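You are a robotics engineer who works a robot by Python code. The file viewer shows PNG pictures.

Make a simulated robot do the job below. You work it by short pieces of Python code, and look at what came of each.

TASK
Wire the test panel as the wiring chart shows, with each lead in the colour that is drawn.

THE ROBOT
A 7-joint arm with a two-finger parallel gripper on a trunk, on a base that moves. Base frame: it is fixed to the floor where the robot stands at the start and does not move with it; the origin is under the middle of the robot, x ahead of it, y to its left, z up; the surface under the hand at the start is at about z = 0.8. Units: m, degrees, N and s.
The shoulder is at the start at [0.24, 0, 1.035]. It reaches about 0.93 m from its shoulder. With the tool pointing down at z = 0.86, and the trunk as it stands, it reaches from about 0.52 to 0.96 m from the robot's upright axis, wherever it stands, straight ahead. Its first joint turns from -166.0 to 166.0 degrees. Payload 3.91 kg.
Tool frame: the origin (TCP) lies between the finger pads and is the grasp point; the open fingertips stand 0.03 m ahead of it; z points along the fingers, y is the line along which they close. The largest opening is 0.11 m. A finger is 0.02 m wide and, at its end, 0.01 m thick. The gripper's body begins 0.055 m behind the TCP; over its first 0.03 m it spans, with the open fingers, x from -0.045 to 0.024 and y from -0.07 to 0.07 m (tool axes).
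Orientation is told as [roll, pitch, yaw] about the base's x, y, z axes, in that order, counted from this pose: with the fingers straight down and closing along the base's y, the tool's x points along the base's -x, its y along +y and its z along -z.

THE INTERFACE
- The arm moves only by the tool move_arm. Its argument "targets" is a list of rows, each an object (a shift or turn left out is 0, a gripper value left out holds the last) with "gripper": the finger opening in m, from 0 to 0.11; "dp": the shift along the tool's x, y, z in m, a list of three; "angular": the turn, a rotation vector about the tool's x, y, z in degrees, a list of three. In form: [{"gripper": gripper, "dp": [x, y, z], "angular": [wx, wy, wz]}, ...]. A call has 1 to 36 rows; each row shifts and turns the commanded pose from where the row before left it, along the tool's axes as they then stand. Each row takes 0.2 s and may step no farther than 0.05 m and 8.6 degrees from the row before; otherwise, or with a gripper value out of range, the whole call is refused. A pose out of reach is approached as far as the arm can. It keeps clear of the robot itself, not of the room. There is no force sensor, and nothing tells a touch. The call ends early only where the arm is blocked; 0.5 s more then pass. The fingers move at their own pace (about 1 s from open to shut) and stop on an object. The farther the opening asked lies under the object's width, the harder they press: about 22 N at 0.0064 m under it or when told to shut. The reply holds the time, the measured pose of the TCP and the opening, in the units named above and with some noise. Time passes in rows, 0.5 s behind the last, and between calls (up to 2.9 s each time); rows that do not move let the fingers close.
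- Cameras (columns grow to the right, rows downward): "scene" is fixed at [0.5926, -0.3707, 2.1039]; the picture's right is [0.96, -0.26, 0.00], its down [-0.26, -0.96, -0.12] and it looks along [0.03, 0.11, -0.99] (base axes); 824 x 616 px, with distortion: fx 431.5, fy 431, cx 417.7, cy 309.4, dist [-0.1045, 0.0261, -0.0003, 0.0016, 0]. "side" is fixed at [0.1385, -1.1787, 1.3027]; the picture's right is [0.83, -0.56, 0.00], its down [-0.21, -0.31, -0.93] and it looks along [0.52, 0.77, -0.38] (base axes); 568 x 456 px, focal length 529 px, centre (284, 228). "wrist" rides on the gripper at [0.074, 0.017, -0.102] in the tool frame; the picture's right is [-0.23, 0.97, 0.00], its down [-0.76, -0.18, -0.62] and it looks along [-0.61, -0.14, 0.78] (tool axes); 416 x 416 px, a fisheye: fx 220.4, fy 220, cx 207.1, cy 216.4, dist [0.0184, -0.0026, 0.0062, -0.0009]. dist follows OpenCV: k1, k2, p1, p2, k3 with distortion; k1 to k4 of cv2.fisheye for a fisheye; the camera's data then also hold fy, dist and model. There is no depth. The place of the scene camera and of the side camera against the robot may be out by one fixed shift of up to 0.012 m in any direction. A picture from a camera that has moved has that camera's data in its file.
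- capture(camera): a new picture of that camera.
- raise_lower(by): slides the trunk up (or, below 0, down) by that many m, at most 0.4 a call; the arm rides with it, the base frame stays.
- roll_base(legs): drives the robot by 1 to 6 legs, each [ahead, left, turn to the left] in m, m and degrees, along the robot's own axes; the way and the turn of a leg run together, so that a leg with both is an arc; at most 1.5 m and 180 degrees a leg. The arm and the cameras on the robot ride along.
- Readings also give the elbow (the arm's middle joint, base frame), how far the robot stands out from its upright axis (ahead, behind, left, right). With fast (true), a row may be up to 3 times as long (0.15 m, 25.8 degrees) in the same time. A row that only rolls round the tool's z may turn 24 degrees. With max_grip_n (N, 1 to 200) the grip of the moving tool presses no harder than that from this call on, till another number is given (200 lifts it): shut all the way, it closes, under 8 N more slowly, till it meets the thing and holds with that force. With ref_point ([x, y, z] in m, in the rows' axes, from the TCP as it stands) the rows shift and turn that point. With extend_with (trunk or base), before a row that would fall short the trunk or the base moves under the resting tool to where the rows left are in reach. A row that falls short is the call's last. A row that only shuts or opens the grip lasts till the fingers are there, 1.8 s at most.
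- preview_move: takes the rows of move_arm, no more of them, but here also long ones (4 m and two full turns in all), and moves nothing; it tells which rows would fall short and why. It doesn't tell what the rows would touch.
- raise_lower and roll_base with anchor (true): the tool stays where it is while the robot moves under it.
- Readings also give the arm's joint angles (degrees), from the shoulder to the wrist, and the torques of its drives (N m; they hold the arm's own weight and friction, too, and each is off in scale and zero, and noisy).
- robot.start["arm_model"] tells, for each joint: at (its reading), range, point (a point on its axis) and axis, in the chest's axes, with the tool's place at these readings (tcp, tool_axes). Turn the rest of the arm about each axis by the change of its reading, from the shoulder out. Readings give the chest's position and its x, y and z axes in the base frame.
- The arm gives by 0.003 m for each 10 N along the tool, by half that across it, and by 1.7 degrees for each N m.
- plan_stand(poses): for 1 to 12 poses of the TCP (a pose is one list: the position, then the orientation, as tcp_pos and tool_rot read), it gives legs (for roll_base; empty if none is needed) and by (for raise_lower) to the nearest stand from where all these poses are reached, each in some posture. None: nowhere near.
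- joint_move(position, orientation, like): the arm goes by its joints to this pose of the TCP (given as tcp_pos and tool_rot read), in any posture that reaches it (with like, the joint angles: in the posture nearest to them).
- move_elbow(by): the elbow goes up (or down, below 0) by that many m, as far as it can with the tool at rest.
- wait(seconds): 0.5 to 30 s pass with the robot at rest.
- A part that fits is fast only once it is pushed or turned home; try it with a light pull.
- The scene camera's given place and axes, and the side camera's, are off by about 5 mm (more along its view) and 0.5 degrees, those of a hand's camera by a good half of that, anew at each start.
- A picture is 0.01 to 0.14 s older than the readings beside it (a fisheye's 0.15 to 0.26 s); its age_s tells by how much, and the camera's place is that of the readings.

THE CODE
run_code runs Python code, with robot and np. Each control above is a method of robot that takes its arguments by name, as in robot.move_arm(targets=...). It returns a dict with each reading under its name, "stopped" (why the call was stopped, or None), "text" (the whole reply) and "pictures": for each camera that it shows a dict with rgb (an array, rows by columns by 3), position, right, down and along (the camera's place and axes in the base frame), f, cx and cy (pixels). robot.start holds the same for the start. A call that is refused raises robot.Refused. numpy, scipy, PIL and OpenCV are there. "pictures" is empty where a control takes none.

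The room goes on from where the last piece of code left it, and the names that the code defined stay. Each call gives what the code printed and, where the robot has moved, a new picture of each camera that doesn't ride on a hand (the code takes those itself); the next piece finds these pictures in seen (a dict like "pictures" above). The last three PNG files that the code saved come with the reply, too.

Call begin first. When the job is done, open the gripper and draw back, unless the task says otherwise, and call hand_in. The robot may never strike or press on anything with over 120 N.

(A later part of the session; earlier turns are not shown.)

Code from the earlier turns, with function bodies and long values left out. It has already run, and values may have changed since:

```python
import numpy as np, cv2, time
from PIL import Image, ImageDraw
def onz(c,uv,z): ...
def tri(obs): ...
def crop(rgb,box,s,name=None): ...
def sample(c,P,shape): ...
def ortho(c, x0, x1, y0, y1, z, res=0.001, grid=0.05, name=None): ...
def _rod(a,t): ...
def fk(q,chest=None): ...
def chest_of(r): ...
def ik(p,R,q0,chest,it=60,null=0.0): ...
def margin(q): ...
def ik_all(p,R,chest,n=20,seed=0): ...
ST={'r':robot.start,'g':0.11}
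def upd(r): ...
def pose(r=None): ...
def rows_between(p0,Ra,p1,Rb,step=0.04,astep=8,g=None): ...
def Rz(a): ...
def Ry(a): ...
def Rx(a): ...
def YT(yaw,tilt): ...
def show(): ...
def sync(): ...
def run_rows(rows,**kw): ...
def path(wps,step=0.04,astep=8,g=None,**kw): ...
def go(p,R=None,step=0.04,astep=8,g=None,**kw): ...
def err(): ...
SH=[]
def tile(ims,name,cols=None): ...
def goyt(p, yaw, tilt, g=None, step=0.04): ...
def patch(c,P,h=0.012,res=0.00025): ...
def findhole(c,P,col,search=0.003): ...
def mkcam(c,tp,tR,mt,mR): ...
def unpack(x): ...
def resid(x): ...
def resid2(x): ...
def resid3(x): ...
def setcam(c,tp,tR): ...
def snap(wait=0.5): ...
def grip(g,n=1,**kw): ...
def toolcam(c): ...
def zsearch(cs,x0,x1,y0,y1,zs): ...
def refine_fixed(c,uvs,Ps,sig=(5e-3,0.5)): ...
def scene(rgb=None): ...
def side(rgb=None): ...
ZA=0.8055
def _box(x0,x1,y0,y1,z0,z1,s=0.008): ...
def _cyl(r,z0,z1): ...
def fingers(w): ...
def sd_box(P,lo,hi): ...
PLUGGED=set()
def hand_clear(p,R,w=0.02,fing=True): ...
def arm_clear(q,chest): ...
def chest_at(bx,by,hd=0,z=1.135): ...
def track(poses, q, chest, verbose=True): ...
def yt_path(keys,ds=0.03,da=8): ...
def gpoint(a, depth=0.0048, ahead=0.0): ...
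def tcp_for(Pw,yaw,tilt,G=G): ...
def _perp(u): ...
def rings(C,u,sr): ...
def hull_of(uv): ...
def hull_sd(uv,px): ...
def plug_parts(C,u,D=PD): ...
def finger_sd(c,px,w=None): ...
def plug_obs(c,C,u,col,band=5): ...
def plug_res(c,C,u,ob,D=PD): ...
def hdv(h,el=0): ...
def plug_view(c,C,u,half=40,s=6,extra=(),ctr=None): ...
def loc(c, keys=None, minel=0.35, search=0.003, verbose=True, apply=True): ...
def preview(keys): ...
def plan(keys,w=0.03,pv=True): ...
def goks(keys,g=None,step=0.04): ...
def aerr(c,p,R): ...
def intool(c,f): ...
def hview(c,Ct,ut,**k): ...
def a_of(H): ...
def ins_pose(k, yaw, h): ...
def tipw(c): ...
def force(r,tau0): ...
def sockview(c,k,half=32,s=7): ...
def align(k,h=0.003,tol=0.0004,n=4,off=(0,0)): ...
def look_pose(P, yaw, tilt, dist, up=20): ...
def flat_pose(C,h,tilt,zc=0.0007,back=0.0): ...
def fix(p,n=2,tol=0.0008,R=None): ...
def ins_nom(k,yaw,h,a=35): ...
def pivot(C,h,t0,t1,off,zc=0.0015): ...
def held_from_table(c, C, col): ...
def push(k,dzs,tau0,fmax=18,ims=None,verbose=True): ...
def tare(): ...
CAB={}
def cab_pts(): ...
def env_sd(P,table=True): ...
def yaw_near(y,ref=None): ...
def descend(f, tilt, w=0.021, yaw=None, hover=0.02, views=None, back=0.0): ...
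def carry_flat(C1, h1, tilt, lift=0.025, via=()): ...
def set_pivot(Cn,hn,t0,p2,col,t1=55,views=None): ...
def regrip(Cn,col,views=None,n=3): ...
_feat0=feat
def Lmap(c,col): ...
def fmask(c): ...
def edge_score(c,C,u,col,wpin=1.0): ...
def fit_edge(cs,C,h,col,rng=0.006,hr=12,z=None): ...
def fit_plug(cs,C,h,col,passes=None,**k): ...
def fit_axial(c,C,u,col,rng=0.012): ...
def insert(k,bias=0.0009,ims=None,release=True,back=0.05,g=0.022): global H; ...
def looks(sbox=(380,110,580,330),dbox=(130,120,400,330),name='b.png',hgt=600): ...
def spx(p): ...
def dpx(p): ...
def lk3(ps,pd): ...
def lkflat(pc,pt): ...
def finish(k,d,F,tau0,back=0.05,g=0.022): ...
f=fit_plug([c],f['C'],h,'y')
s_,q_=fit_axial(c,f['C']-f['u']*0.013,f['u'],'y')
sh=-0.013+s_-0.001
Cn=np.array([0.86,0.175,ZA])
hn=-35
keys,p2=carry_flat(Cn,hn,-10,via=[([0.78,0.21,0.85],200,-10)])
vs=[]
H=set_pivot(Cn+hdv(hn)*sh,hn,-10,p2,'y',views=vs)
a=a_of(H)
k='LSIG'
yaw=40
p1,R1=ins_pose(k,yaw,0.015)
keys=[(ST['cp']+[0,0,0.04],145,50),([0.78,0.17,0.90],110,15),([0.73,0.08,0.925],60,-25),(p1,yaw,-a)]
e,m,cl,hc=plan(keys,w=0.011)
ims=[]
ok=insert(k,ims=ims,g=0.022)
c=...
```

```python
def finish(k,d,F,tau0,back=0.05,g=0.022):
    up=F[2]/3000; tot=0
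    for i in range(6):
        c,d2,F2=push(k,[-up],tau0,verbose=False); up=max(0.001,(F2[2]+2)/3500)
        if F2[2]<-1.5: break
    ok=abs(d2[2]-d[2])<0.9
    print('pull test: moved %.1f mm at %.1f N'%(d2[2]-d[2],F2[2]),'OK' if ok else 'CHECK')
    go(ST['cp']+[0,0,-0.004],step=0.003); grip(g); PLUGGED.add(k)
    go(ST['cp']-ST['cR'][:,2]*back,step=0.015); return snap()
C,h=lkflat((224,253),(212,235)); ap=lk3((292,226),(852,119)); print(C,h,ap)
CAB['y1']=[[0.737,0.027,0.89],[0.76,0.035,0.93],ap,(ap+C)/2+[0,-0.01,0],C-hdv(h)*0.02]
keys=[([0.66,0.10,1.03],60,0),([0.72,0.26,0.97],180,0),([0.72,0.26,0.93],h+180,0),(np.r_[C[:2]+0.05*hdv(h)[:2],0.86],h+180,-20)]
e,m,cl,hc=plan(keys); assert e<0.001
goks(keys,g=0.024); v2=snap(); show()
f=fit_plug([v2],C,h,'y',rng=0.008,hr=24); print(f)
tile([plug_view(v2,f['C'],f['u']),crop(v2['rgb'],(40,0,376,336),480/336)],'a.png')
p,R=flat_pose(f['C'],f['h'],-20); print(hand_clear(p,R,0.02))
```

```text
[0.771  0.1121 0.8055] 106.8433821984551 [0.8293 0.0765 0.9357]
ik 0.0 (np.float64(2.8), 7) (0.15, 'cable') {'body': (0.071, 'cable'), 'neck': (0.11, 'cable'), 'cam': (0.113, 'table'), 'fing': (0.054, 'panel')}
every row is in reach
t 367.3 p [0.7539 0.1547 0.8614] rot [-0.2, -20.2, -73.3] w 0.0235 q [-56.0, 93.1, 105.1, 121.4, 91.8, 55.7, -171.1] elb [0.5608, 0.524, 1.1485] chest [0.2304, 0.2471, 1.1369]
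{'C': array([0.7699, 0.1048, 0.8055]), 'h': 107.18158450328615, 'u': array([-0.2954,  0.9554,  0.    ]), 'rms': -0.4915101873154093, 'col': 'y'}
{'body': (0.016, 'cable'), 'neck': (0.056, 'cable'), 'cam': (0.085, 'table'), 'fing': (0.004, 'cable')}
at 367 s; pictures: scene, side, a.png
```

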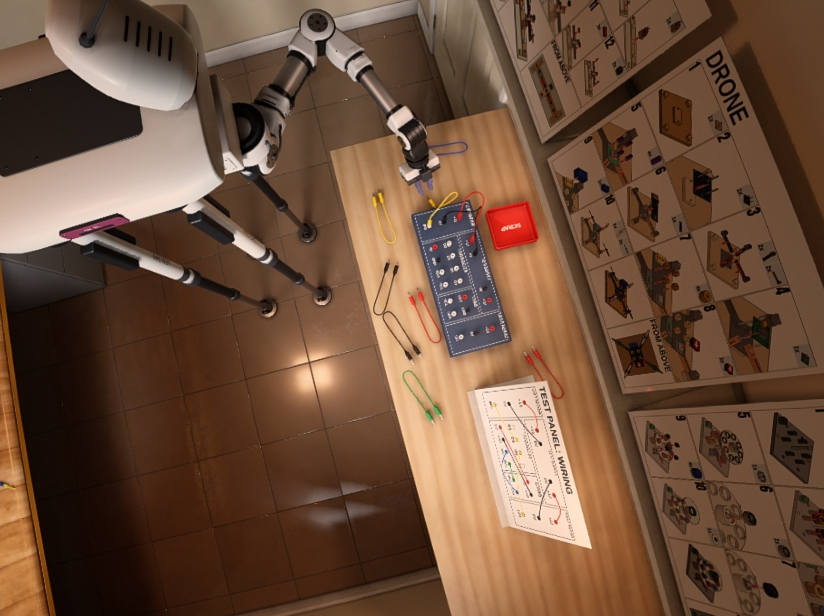

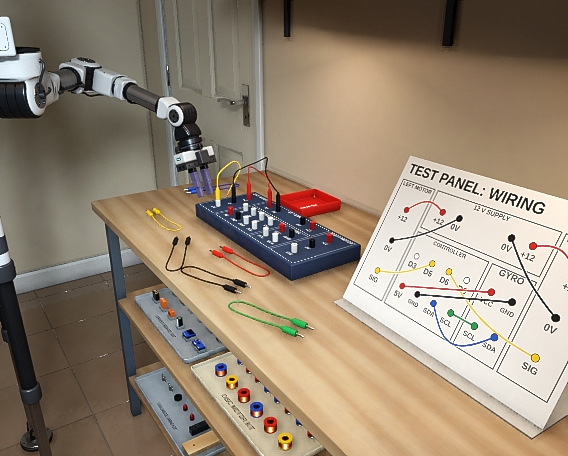

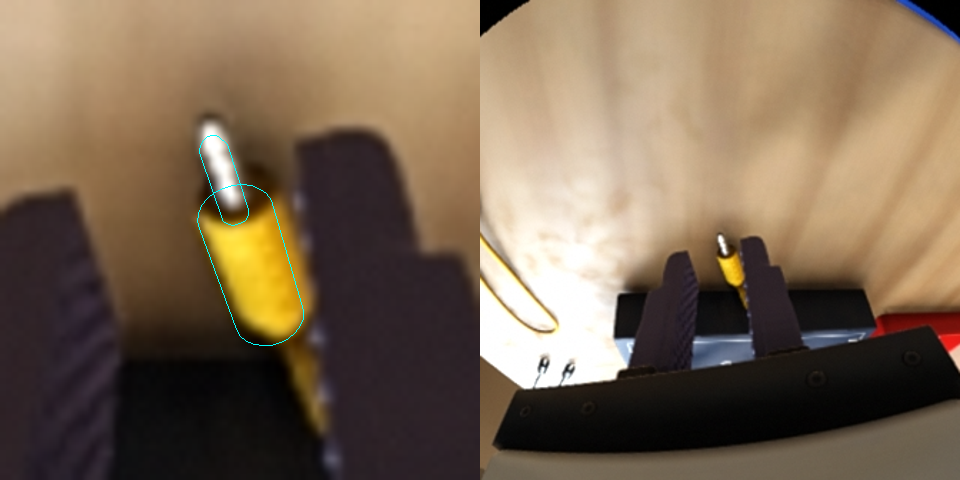

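```python
def feat(rgb,col):
    if col!='y': return _feat0(rgb,col)
    f=rgb.astype(np.float32); return (f[...,1]-f[...,2])/(f[...,1]+f[...,2]+15)
v2.pop('Ly',None); f=fit_plug([v2],C,h,'y',rng=0.008,hr=24); print(f); vs=[plug_view(v2,f['C'],f['u'])]
hh=min(f['h'],103); p,R=flat_pose(f['C']+f['u']*0.002,hh,-20)
print(preview([(p+[0,0,0.02],hh+180,-20),(p,hh+180,-20)])['text'])
goyt(p+[0,0,0.015],hh+180,-20,step=0.015); c=snap(); f=fit_plug([c],f['C'],f['h'],'y'); print(f); vs.append(plug_view(c,f['C'],f['u'])); show()
tile(vs,'a.png')
```

```text
{'C': array([0.7699, 0.1048, 0.8055]), 'h': 107.2995195563833, 'u': array([-0.2974,  0.9548,  0.    ]), 'rms': -0.7604947388015979, 'col': 'y'}
every row is in reach
{'C': array([0.7702, 0.1076, 0.8055]), 'h': 107.68712747821553, 'u': array([-0.3038,  0.9527,  0.    ]), 'rms': -0.8121070911442985, 'col': 'y'}
t 368.9 p [0.7667 0.1094 0.8475] rot [-0.3, -20.0, -76.7] w 0.0235 q [-48.1, 91.2, 105.8, 116.9, 92.8, 55.7, -171.2] elb [0.5991, 0.4914, 1.1346] chest [0.2304, 0.2471, 1.1369]
at 369 s; pictures: scene, side, a.png
```

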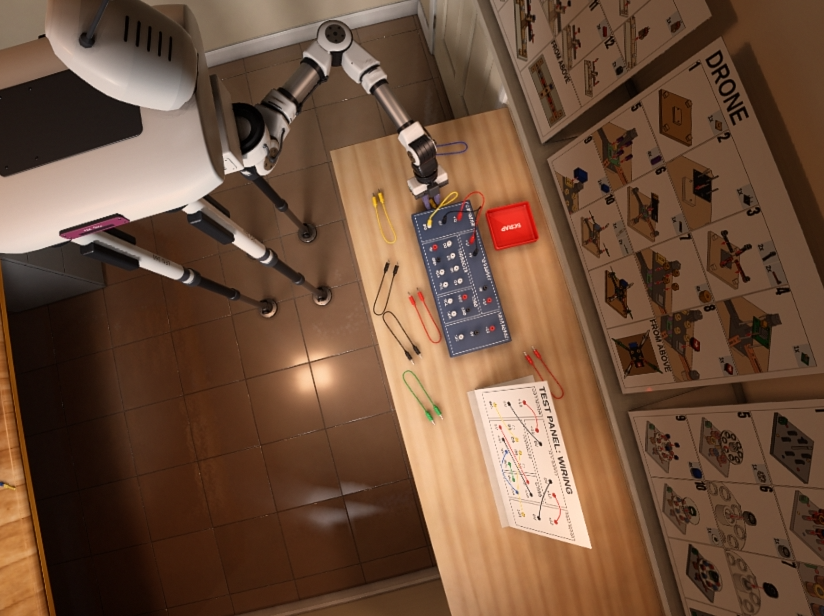

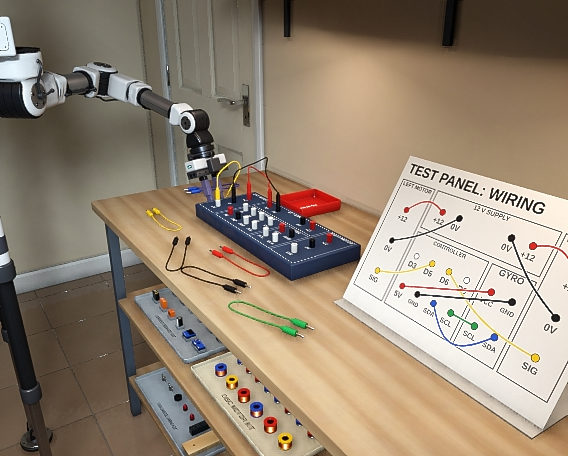

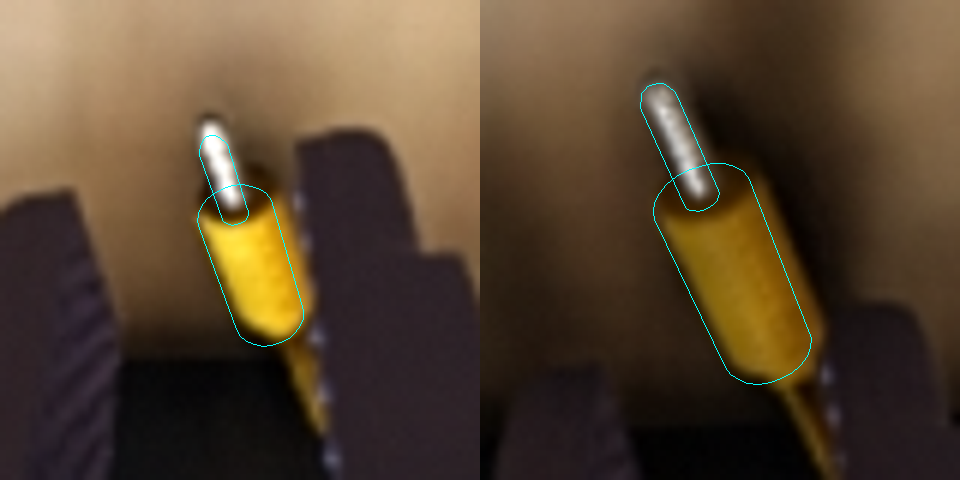

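```python
Cc=f['C']+[0.0008,0.001,0]; off=ST['cp']-c['P']; p,R=flat_pose(Cc,hh,-20)
go(p+off+[0,0,0.005],R,step=0.008); c=snap(); go(ST['cp']+p-c['P'],step=0.004); grip(0.0); c=snap(); print(c['w']); vs=[plug_view(c,Cc,hdv(hh))]
assert c['w']>0.009; del CAB['y1']
Cn=np.array([0.84,0.175,ZA]); hn=-35
keys,p2=carry_flat(Cn,hn,-20,lift=0.02,via=[([0.77,0.16,0.853],270,-20)]); e,m,cl,hc=plan(keys+[(flat_pose(Cn,hn,55)[0],hn+180,55)],w=0.011)
assert e<0.002
goks(keys,step=0.02); H=set_pivot(Cn,hn,-20,p2,'y',views=vs); c=SH[-1]
tile([v.resize((380,380)) for v in vs+[crop(c['rgb'],(40,0,376,336),480/336)]],'a.png'); looks((350,110,550,330))
```

```text
0.0105
ik 0.0 (np.float64(3.3), 7) (0.056, 'table') {'body': (0.019, 'cable'), 'neck': (0.036, 'cable'), 'cam': (0.011, 'cable'), 'fing': (0.015, 'panel')}
every row is in reach
axial 6.0 q 0.44 Ct [-0.0027  0.      0.0323] depth 4.7 ahead 6.1
w 0.0108
axial -2.2 q 0.45 Ct [-0.0066 -0.      0.0257] depth 5.3 ahead -1.6
w 0.0108
at 389 s; pictures: scene, side, a.png, b.png
```

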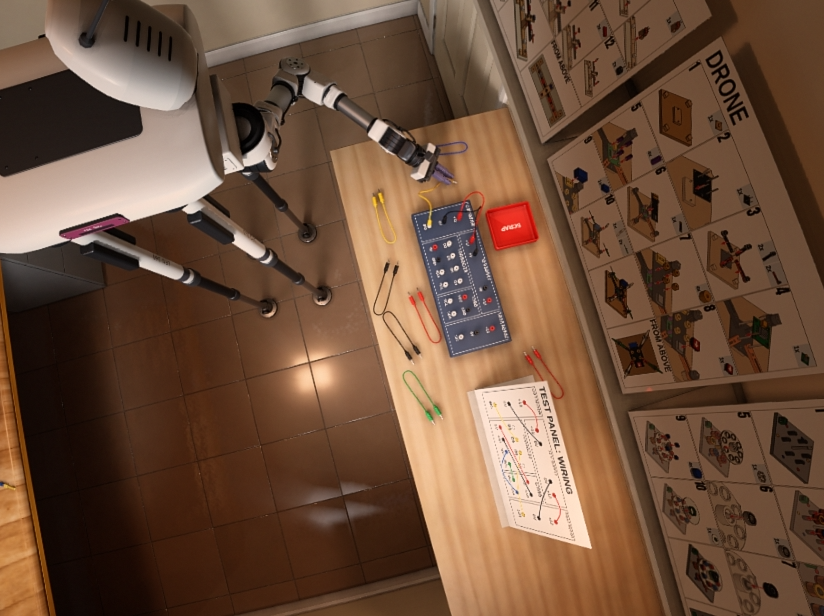

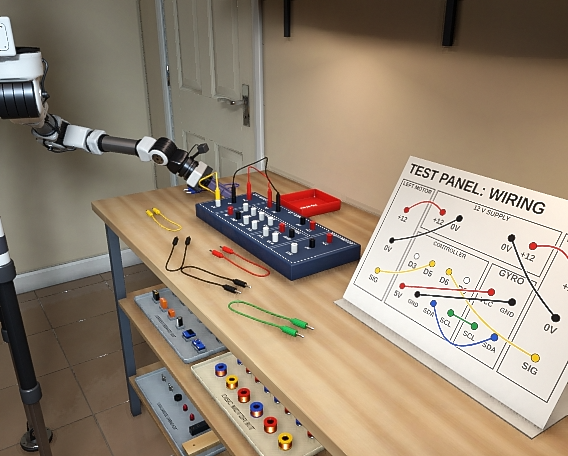

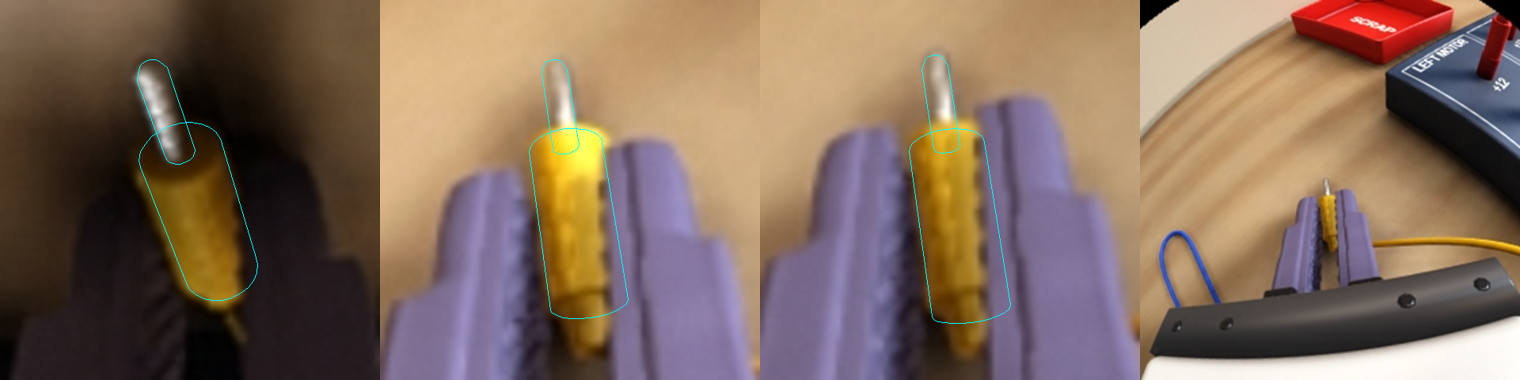

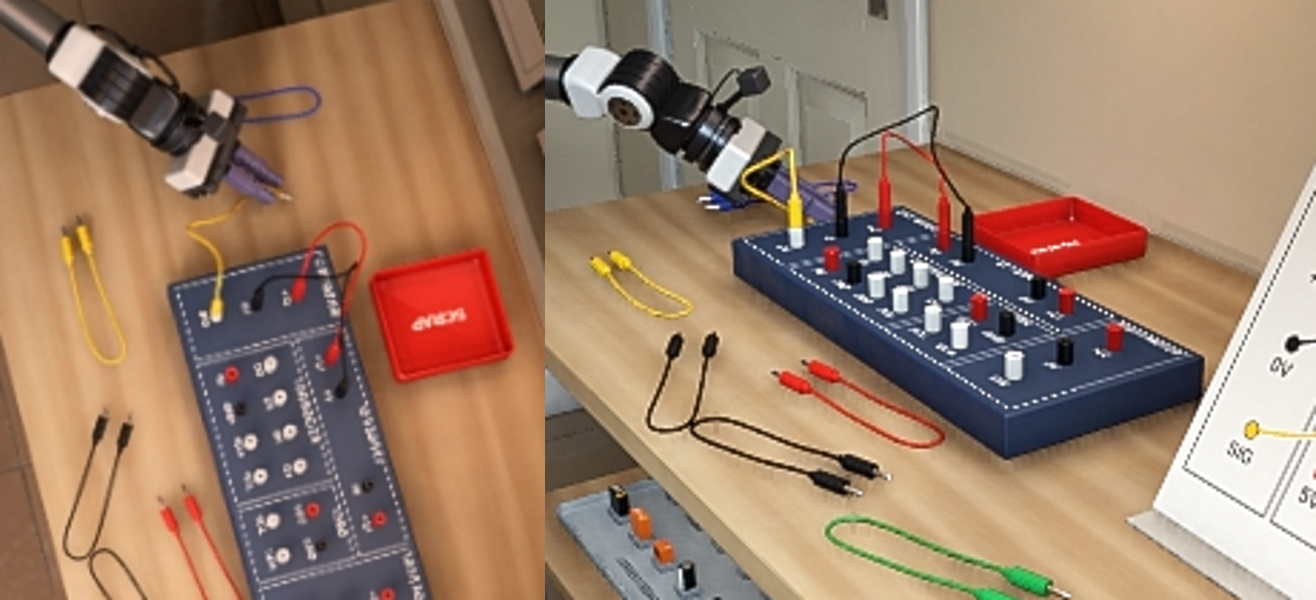

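```python
a=a_of(H); k='D5'; yaw=10; p1,R1=ins_pose(k,yaw,0.018)
keys=[(ST['cp']+[0,0,0.06],145,50),([0.83,0.16,0.99],120,20),([0.83,0.03,1.03],70,-10),([0.80,-0.085,0.99],20,-30),(p1,yaw,-a)]
e,m,cl,hc=plan(keys,w=0.011); assert e<0.001
goks(keys,step=0.02); c=snap(); loc(c); show()
tile([sockview(c,k,half=40,s=6),crop(c['rgb'],(40,0,376,336),480/336)],'a.png')
```

```text
ik 0.0 (np.float64(18.1), 2) (0.103, 'table') {'body': (0.042, 'table'), 'neck': (0.075, 'table'), 'cam': (0.116, 'panel'), 'fing': (0.034, 'posts')}
every row is in reach
loc 11 [-0.35 -0.11 -0.12  0.01  0.02  0.03] rms px 0.14
t 397.4 p [ 0.7581 -0.0942  0.9213] rot [0.2, -34.8, 10.0] w 0.0108 q [-1.5, 105.7, 108.6, 108.3, 112.0, 83.9, 59.5] elb [0.6828, 0.2205, 1.2208] chest [0.2309, 0.2461, 1.1336]
at 397 s; pictures: scene, side, a.png
```

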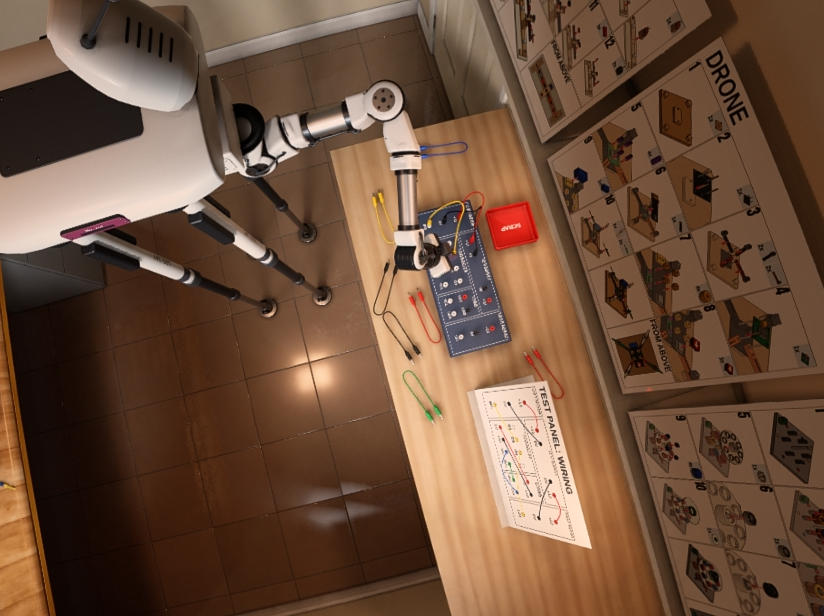

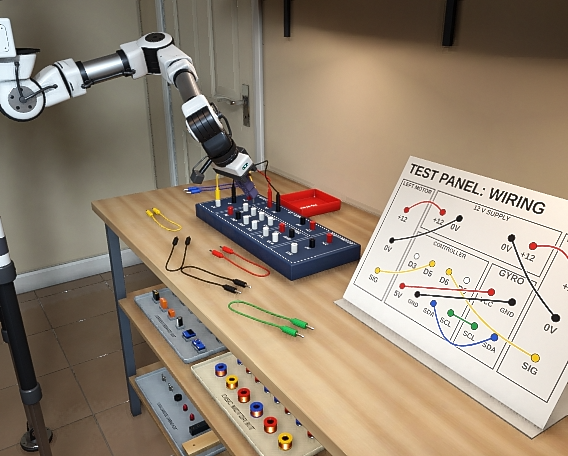

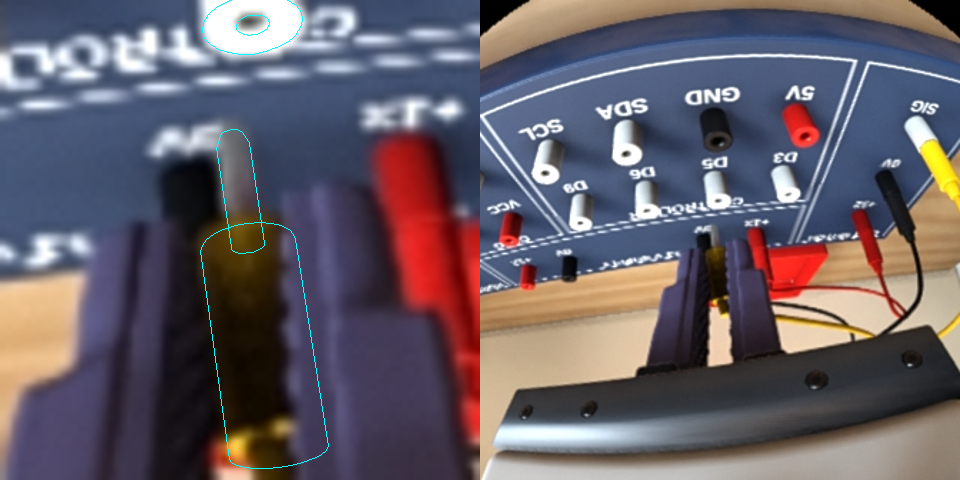

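```python
H['C']=H['C']+H['u']*0.0008
ims=[]; ok=insert(k,ims=ims,g=0.022)
if ok: goyt(ST['cp']+[-0.09,0.0,0.07],10,-20); c=snap(); ims.append(crop(c['rgb'],(40,0,376,336),380/336)); looks((350,110,550,330))
tile(ims,'a.png')
```

```text
tip err [ 0.37 -0.56 -2.09] axis [-0.006  0.002 -1.   ]
tip err [-0.63 -0.23  0.3 ] axis [-0.007 -0.    -1.   ]
tip err [0.59 0.45 0.34] axis [-0.006  0.    -1.   ]
  tip [-0.8 -0.  -1.4] F [1.1 0.3 0.9]
  tip [ 0.2  0.3 -4.8] F [1.3 1.7 3.4]
  tip [  0.2   0.4 -10.1] F [1.4 0.2 6.9]
  tip [  0.2   0.3 -11.2] F [ 1.1  0.6 10. ]
  tip [  0.2   0.4 -14.8] F [1.  0.9 8.9]
  tip [  0.1   0.4 -15.8] F [ 0.8  1.3 11.3]
  tip [  0.    0.5 -15.7] F [ 0.5  1.6 14.9]
  tip [  0.1   0.4 -15.8] F [ 0.5  1.8 19.1]
pull test: moved 0.1 mm at -2.2 N OK
at 420 s; pictures: scene, side, b.png, a.png
```

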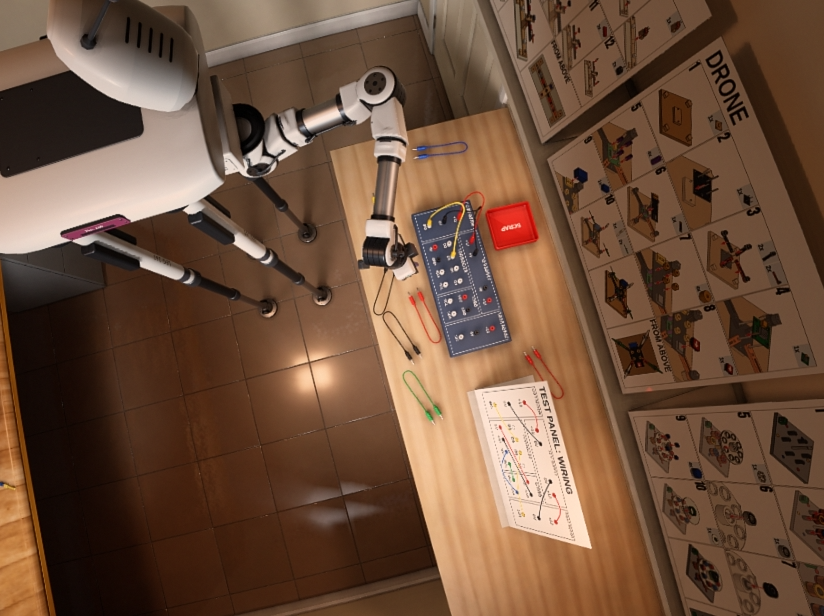

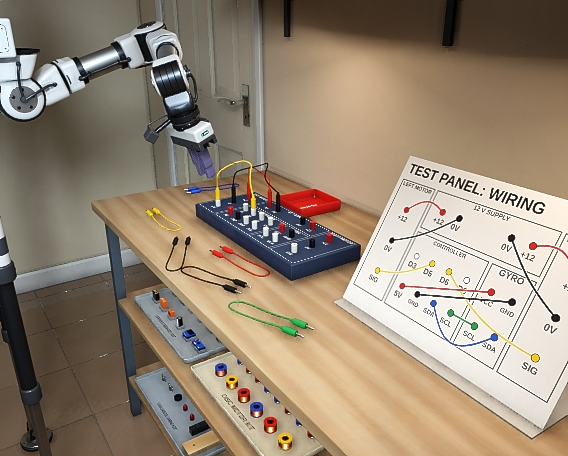

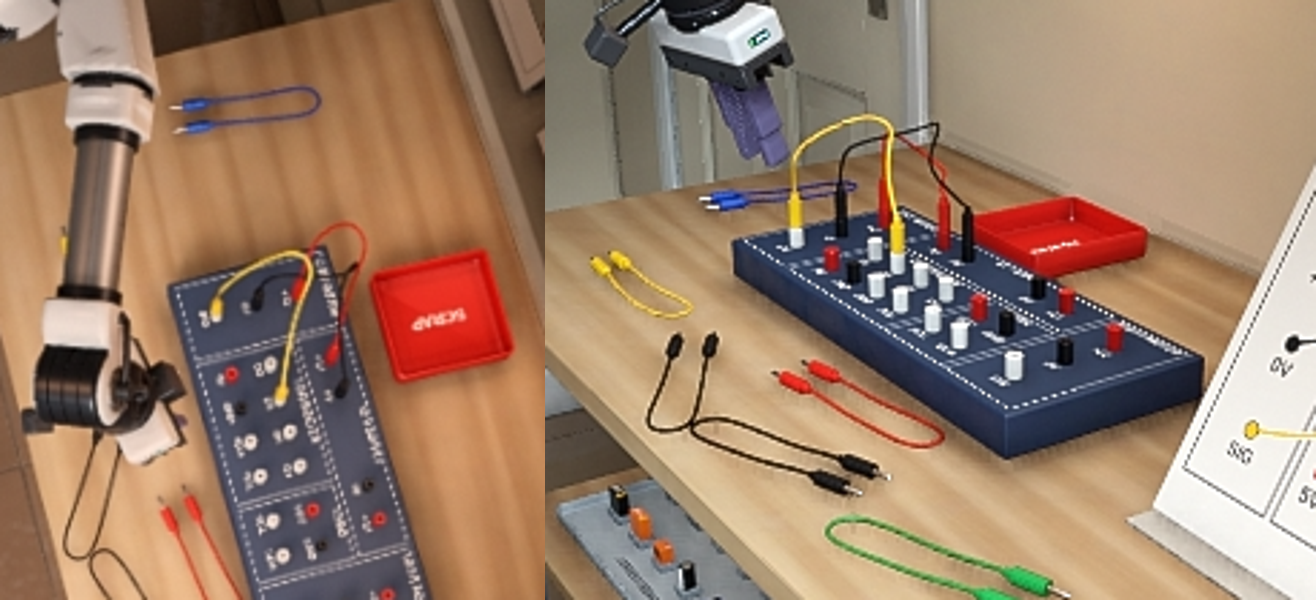

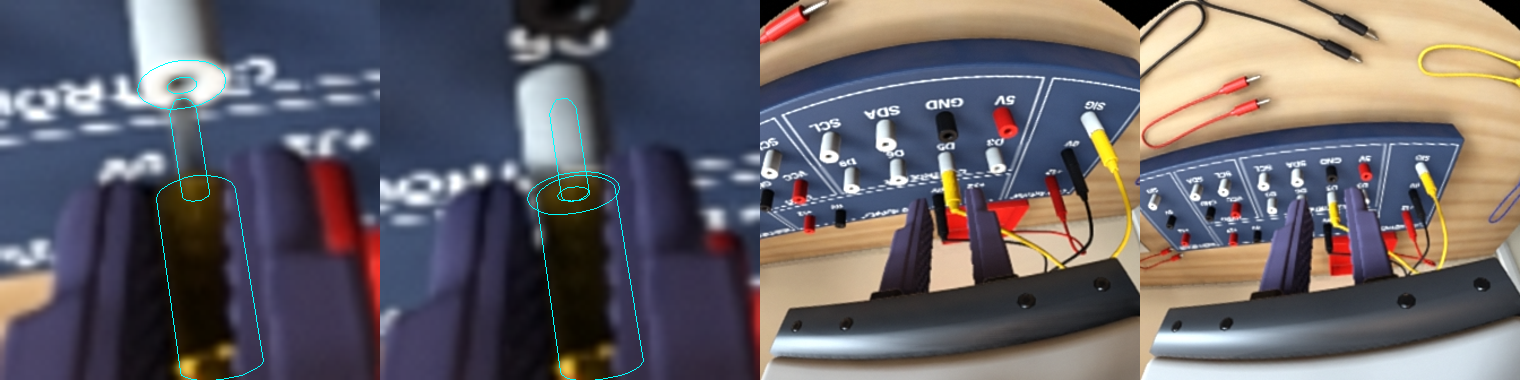

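```python
ap=lk3((305,254),(868,117)); print(ap)
CAB['y1']=[[0.737,0.027,0.89],[0.76,0.04,0.93],ap,[0.81,-0.03,0.935],[0.779,-0.0855,0.89]]
CAB['k1'][2]=lk3((354,266),(937,125)); print(CAB['k1'][2])
qc=np.array(ST['r']['joint angles']); pc=ST['cp']; ch0=chest_of(ST['r'])
def sim(bx,by,keys,w=0.02,z=1.135,hd=0,q=None):
    ch=chest_at(bx,by,hd,z); q=np.array(ST['r']['joint angles']) if q is None else q; p0,R0_=fk(q,ch)[:2]
    q=track(yt_path([(p0,)+tuple(ST['yt']),(p0*[1,1,0]+[0,0,1.05],ST['yt'][0],0),keys[0]]),q,ch)[3][-1]
    ps=yt_path(keys); e,m,c,qs=track(ps,q,ch); hc={}
    for p,R in ps:
        for k_,v in hand_clear(p,R,w).items(): hc[k_]=min(hc.get(k_,(9,'')),v)
    print((bx,by),e,m,c,hc); return qs
Cb=np.array([0.955,-0.442,ZA]); pk=flat_pose(Cb,110,-25)[0]
for Cn,hn in [(np.array([1.0,-0.32,ZA]),-60),(np.array([0.98,-0.34,ZA]),-75)]:
  p2=flat_pose(Cn,hn,0)[0]; p3=flat_pose(Cn,hn,55)[0]; print(Cn,hn)
  keys=[(pk+[0,0.05,0.1],290,-25),(pk,290,-25),(pk+[0,0.12,0.03],290,-25),(p2+[0,0,0.03],hn+180,0),(p2,hn+180,0),(p3,hn+180,55),(p3+[0,0,0.06],hn+180,45),([0.88,-0.3,0.94],50,-10),(ins_nom('R12',0,0.0),0,-35),(ins_nom('S12R',0,0.0),0,-35)]
  for bx,by in [(0.1,-0.2),(0.1,-0.3),(0.1,-0.4)]: qs=sim(bx,by,keys)
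```

```text
[0.8297 0.0404 0.9455]
[0.8835 0.0147 0.9354]
[ 1.     -0.32    0.8055] -60
(0.1, -0.2) 0.0 (np.float64(12.2), 7) (-0.012, 'cable') {'body': (-0.0, 'panel'), 'neck': (0.035, 'panel'), 'cam': (0.002, 'wall'), 'fing': (0.017, 'posts')}
(0.1, -0.3) 0.0 (np.float64(15.5), 4) (0.004, 'posts') {'body': (-0.0, 'panel'), 'neck': (0.035, 'panel'), 'cam': (0.002, 'wall'), 'fing': (0.017, 'posts')}
(0.1, -0.4) 0.0 (np.float64(16.5), 4) (0.023, 'posts') {'body': (-0.0, 'panel'), 'neck': (0.035, 'panel'), 'cam': (0.002, 'wall'), 'fing': (0.017, 'posts')}
[ 0.98   -0.34    0.8055] -75
(0.1, -0.2) 0.0 (np.float64(12.2), 7) (-0.013, 'cable') {'body': (0.001, 'panel'), 'neck': (0.042, 'panel'), 'cam': (0.014, 'wall'), 'fing': (0.017, 'posts')}
(0.1, -0.3) 0.0 (np.float64(15.5), 4) (0.009, 'posts') {'body': (0.001, 'panel'), 'neck': (0.042, 'panel'), 'cam': (0.014, 'wall'), 'fing': (0.017, 'posts')}
(0.1, -0.4) 0.0 (np.float64(16.5), 4) (0.029, 'posts') {'body': (0.001, 'panel'), 'neck': (0.042, 'panel'), 'cam': (0.014, 'wall'), 'fing': (0.017, 'posts')}
at 420 s; pictures: none, as the robot has not moved
```

```python
def roll_to(bx,by,hd=0):
    x,y,h_=ST['r']['robot x, y, heading']; d=Rz(-h_)@[bx-x,by-y,0]
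    r=upd(robot.roll_base(legs=[[float(d[0]),float(d[1]),float(hd-h_)]])); sync()
    y0,t0=ST['yt']; xa=ST['cR'][:,1]; ST['yt']=(float(yaw_near(np.degrees(np.arctan2(xa[1],xa[0]))-90,y0)),t0); print(r['robot x, y, heading'],r['chest position'],r['stands out'])
Cn=np.array([0.812,-0.288,0.8455]); hn=-35
p2=flat_pose(Cn,hn,-20)[0]; p3=flat_pose(Cn,hn,50)[0]
keys=[(pk+[0,0.05,0.1],290,-25),(pk,290,-25),(pk+[0,0.17,0.03],290,-25),(p2+[0.05,0,0.04],hn+180,-20),(p2,hn+180,-20),(p3,hn+180,50),(p3+[0,0,0.04],hn+180,45),([0.84,-0.3,0.94],50,-10),(ins_nom('R12',0,0.0,40),0,-40),(ins_nom('S12R',0,0.0,40),0,-40)]
for bx,by in [(0.1,-0.2),(0.08,-0.3),(0.05,-0.3),(0.05,-0.2)]: qs=sim(bx,by,keys)
goyt([0.68,0.10,1.08],120,0); roll_to(0.07,-0.28); show()
```

```text
(0.1, -0.2) 0.0 (np.float64(12.2), 7) (0.064, 'cable') {'body': (0.011, 'posts'), 'neck': (0.05, 'posts'), 'cam': (0.049, 'panel'), 'fing': (-0.002, 'panel')}
(0.08, -0.3) 0.0 (np.float64(16.7), 4) (0.078, 'wall') {'body': (0.011, 'posts'), 'neck': (0.05, 'posts'), 'cam': (0.049, 'panel'), 'fing': (-0.002, 'panel')}
(0.05, -0.3) 0.0 (np.float64(15.2), 6) (0.078, 'wall') {'body': (0.011, 'posts'), 'neck': (0.05, 'posts'), 'cam': (0.049, 'panel'), 'fing': (-0.002, 'panel')}
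(0.05, -0.2) 0.0 (np.float64(15.3), 6) (0.078, 'wall') {'body': (0.011, 'posts'), 'neck': (0.05, 'posts'), 'cam': (0.049, 'panel'), 'fing': (-0.002, 'panel')}
[0.0785, -0.2813, 0.3] [0.2185, -0.278, 1.1349] [0.646, 0.34, 0.34, 0.34]
t 428.2 p [ 0.6646 -0.4264  1.0808] rot [0.1, -0.1, 120.3] w 0.0217 q [-42.9, 110.0, 75.5, 123.0, 65.4, 90.8, -23.0] elb [0.5842, -0.0725, 1.2679] chest [0.2185, -0.278, 1.1349]
at 428 s; pictures: scene, side
```

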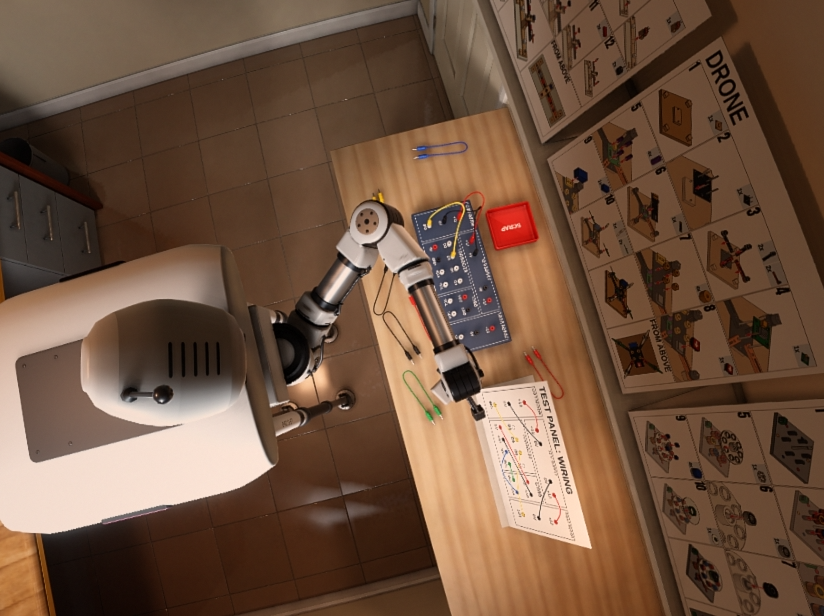

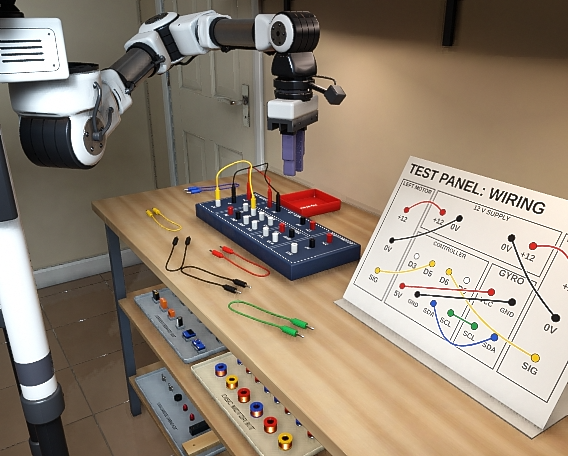

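```python
keys=[([0.64,-0.55,1.07],135,55)]; e,m,cl,hc=plan(keys)
if e<0.001 and min(v[0] for v in hc.values())>0.04:
    goks(keys); c=snap()
    # rectify the chart's face
    o=np.array([0.888,-0.498,1.063]); dn=np.array([0.725-0.888,0,0.80-1.063]); U_,V_=np.meshgrid(np.linspace(-0.02,1.05,1000),np.linspace(-0.03,1.05,720))
    P_=o+U_.reshape(-1,1)*np.array([-0.008,-0.42,0])+V_.reshape(-1,1)*dn
    Image.fromarray(sample(c,P_,U_.shape)).save('b.png')
    goyt([0.66,-0.42,1.06],135,0)
keys=[([0.76,-0.30,1.02],200,0),([0.90,-0.30,0.95],290,-10),(pk+hdv(110)*0.04+[0,0,0.035],290,-25)]
e,m,cl,hc=plan(keys); assert e<0.001
goks(keys,g=0.021); c=snap(); show()
f=fit_plug([c],Cb,110,'r',rng=0.008,hr=18); print(f)
tile([plug_view(c,f['C'],f['u']),crop(c['rgb'],(40,0,376,336),480/336)],'a.png')
p,R=flat_pose(f['C'],f['h'],-25); print(hand_clear(p,R,0.02))
```

```text
ik 0.0201 (np.float64(0.0), 4) (0.212, 'cable') {'body': (0.17, 'chart'), 'neck': (0.224, 'chart'), 'cam': (0.218, 'chart'), 'fing': (0.16, 'chart')}
would fall short: row 3 (row 3: joint 4 at its end (1 is at the shoulder); short by 0.013 m and 7.0 degrees; the last pose is in reach with the trunk moved by -0.05 m; with extend_with the robot looks for a place from which the rows are in reach)
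ik 0.0 (np.float64(17.8), 2) (0.116, 'chart') {'body': (0.054, 'chart'), 'neck': (0.097, 'chart'), 'cam': (0.073, 'panel'), 'fing': (0.03, 'panel')}
every row is in reach
t 435.3 p [ 0.9393 -0.3954  0.8656] rot [0.0, -24.7, -70.0] w 0.0217 q [-35.1, 91.2, 104.2, 79.7, 73.2, 54.5, -148.4] elb [0.631, -0.0956, 1.1367] chest [0.218, -0.2783, 1.1369]
{'C': array([ 0.9535, -0.4393,  0.8055]), 'h': 109.16799911408322, 'u': array([-0.3283,  0.9446,  0.    ]), 'rms': -0.7721022089011967, 'col': 'r'}
{'body': (0.02, 'chart'), 'neck': (0.063, 'chart'), 'cam': (0.049, 'panel'), 'fing': (0.036, 'chart')}
at 435 s; pictures: scene, side, a.png
```

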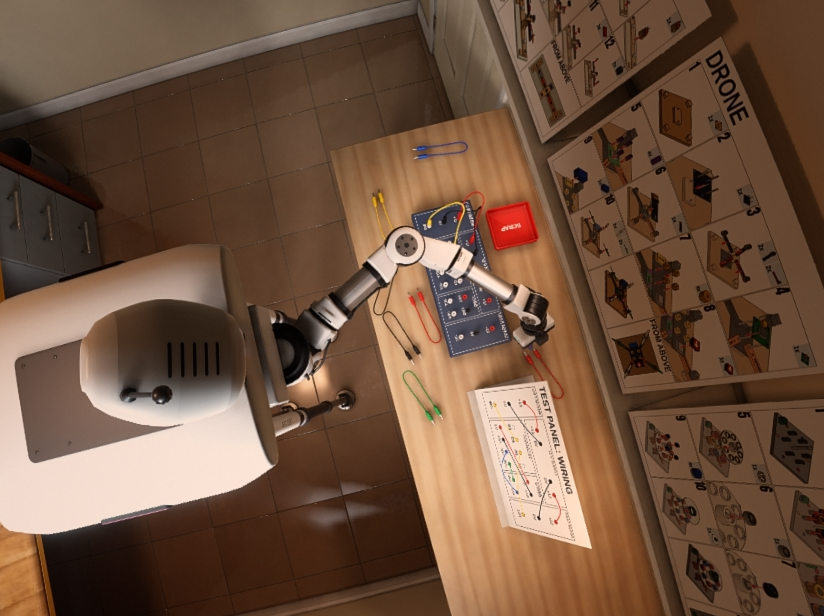

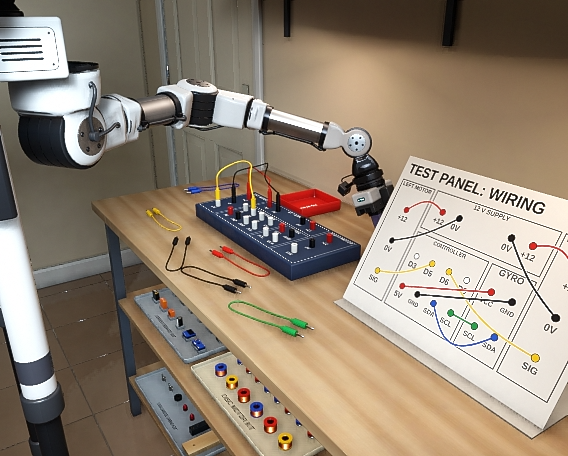

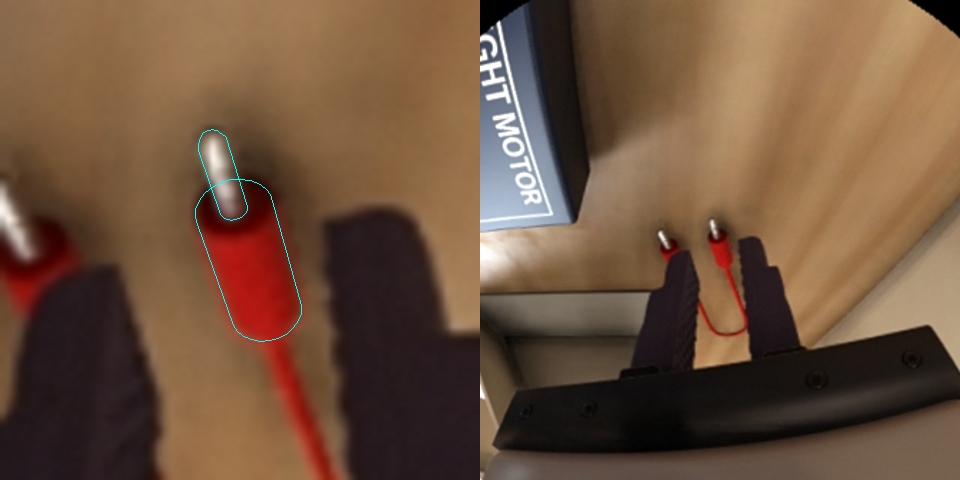

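```python
vs=[]; f,c=descend(f,-25,w=0.021,views=vs); grip(0.0); print(ST['r']['width']); assert ST['r']['width']>0.009
keys=[(ST['cp']+[0,0.02,0.012],ST['yt'][0],-25),(flat_pose([0.985,-0.25,ZA+0.012],85,-25)[0],265,-25)]
e,m,cl,hc=plan(keys,w=0.011); assert e<0.001
goks(keys,step=0.02); c=snap()
tile([v.resize((380,380)) for v in vs+[crop(c['rgb'],(40,0,376,336),480/336)]],'a.png'); looks((400,230,600,450),(190,130,460,340))
```

```text
hover fit [ 0.9526 -0.4399  0.8055] 108.9 -0.88
corner z 0.8005 err [-1.  -0.5 -0.2]
0.0105
ik 0.0 (np.float64(25.7), 7) (0.057, 'wall') {'body': (0.039, 'chart'), 'neck': (0.073, 'wall'), 'cam': (0.058, 'panel'), 'fing': (0.052, 'panel')}
every row is in reach
at 444 s; pictures: scene, side, a.png, b.png
```

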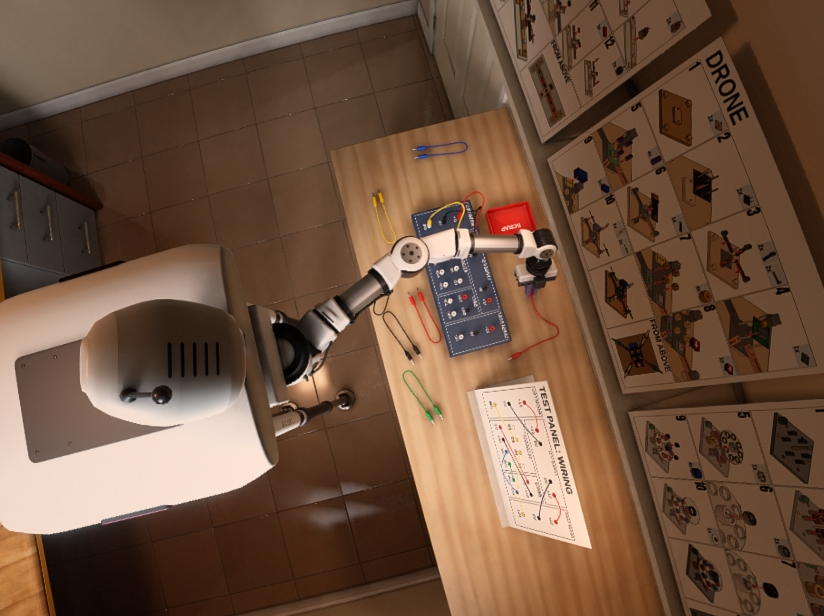

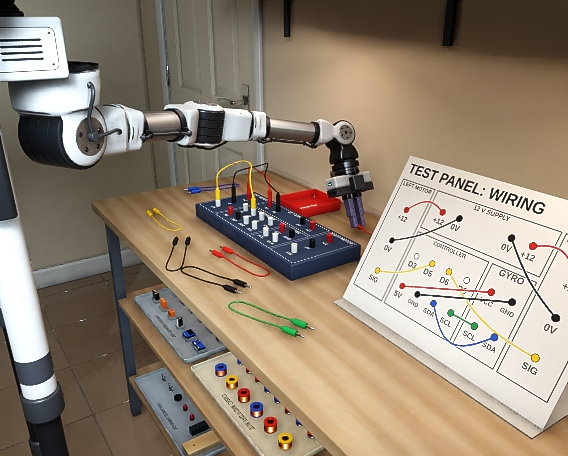

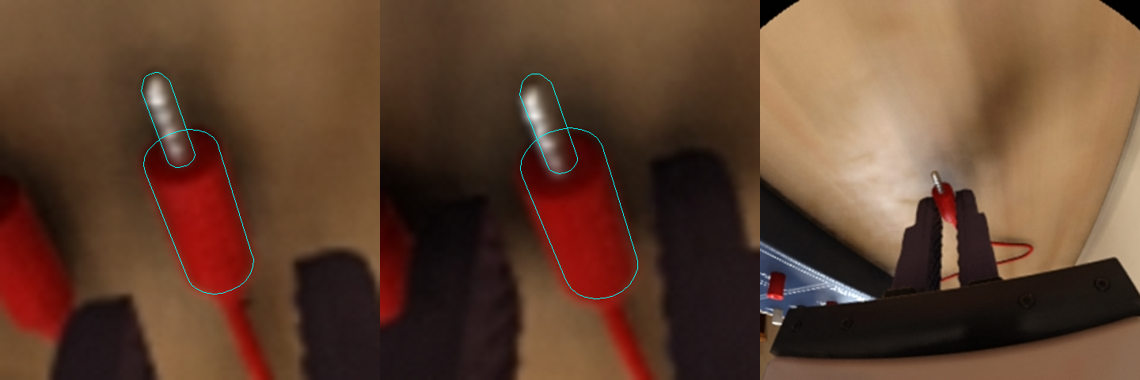

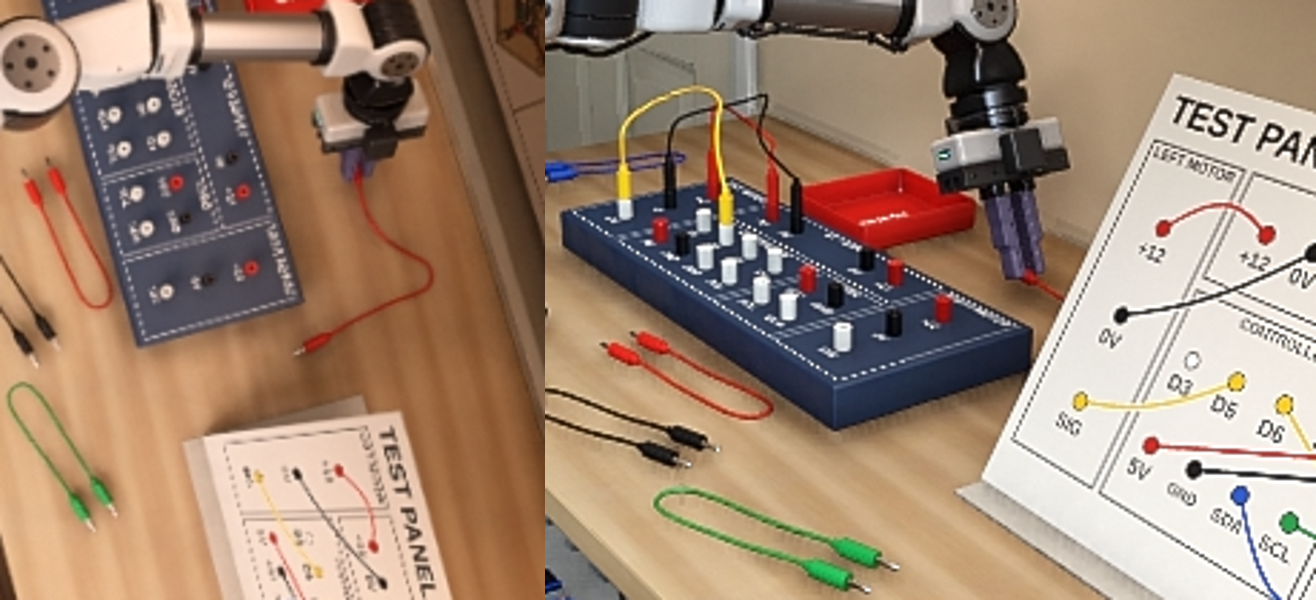

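```python
fp=lambda x,y,z,h,t: (flat_pose([x,y,z],h,t)[0],h+180,t)
keys=[fp(0.95,-0.33,0.90,85,-25),fp(0.80,-0.385,0.90,90,-25),fp(0.66,-0.41,0.88,80,-25)]
e,m,cl,hc=plan(keys,w=0.011); assert e<0.001
goks(keys,step=0.02); show(); looks((380,230,580,450),(190,130,460,340))
```

```text
ik 0.0 (np.float64(16.1), 4) (0.064, 'wall') {'body': (0.056, 'wall'), 'neck': (0.08, 'wall'), 'cam': (0.079, 'wall'), 'fing': (0.045, 'panel')}
every row is in reach
t 450.1 p [ 0.6622 -0.4012  0.9061] rot [0.0, -24.9, -99.9] w 0.0108 q [-57.4, 99.1, 101.3, 131.0, 76.6, 53.9, -146.6] elb [0.5394, 0.0032, 1.1815] chest [0.219, -0.2777, 1.1333]
at 450 s; pictures: scene, side, b.png
```

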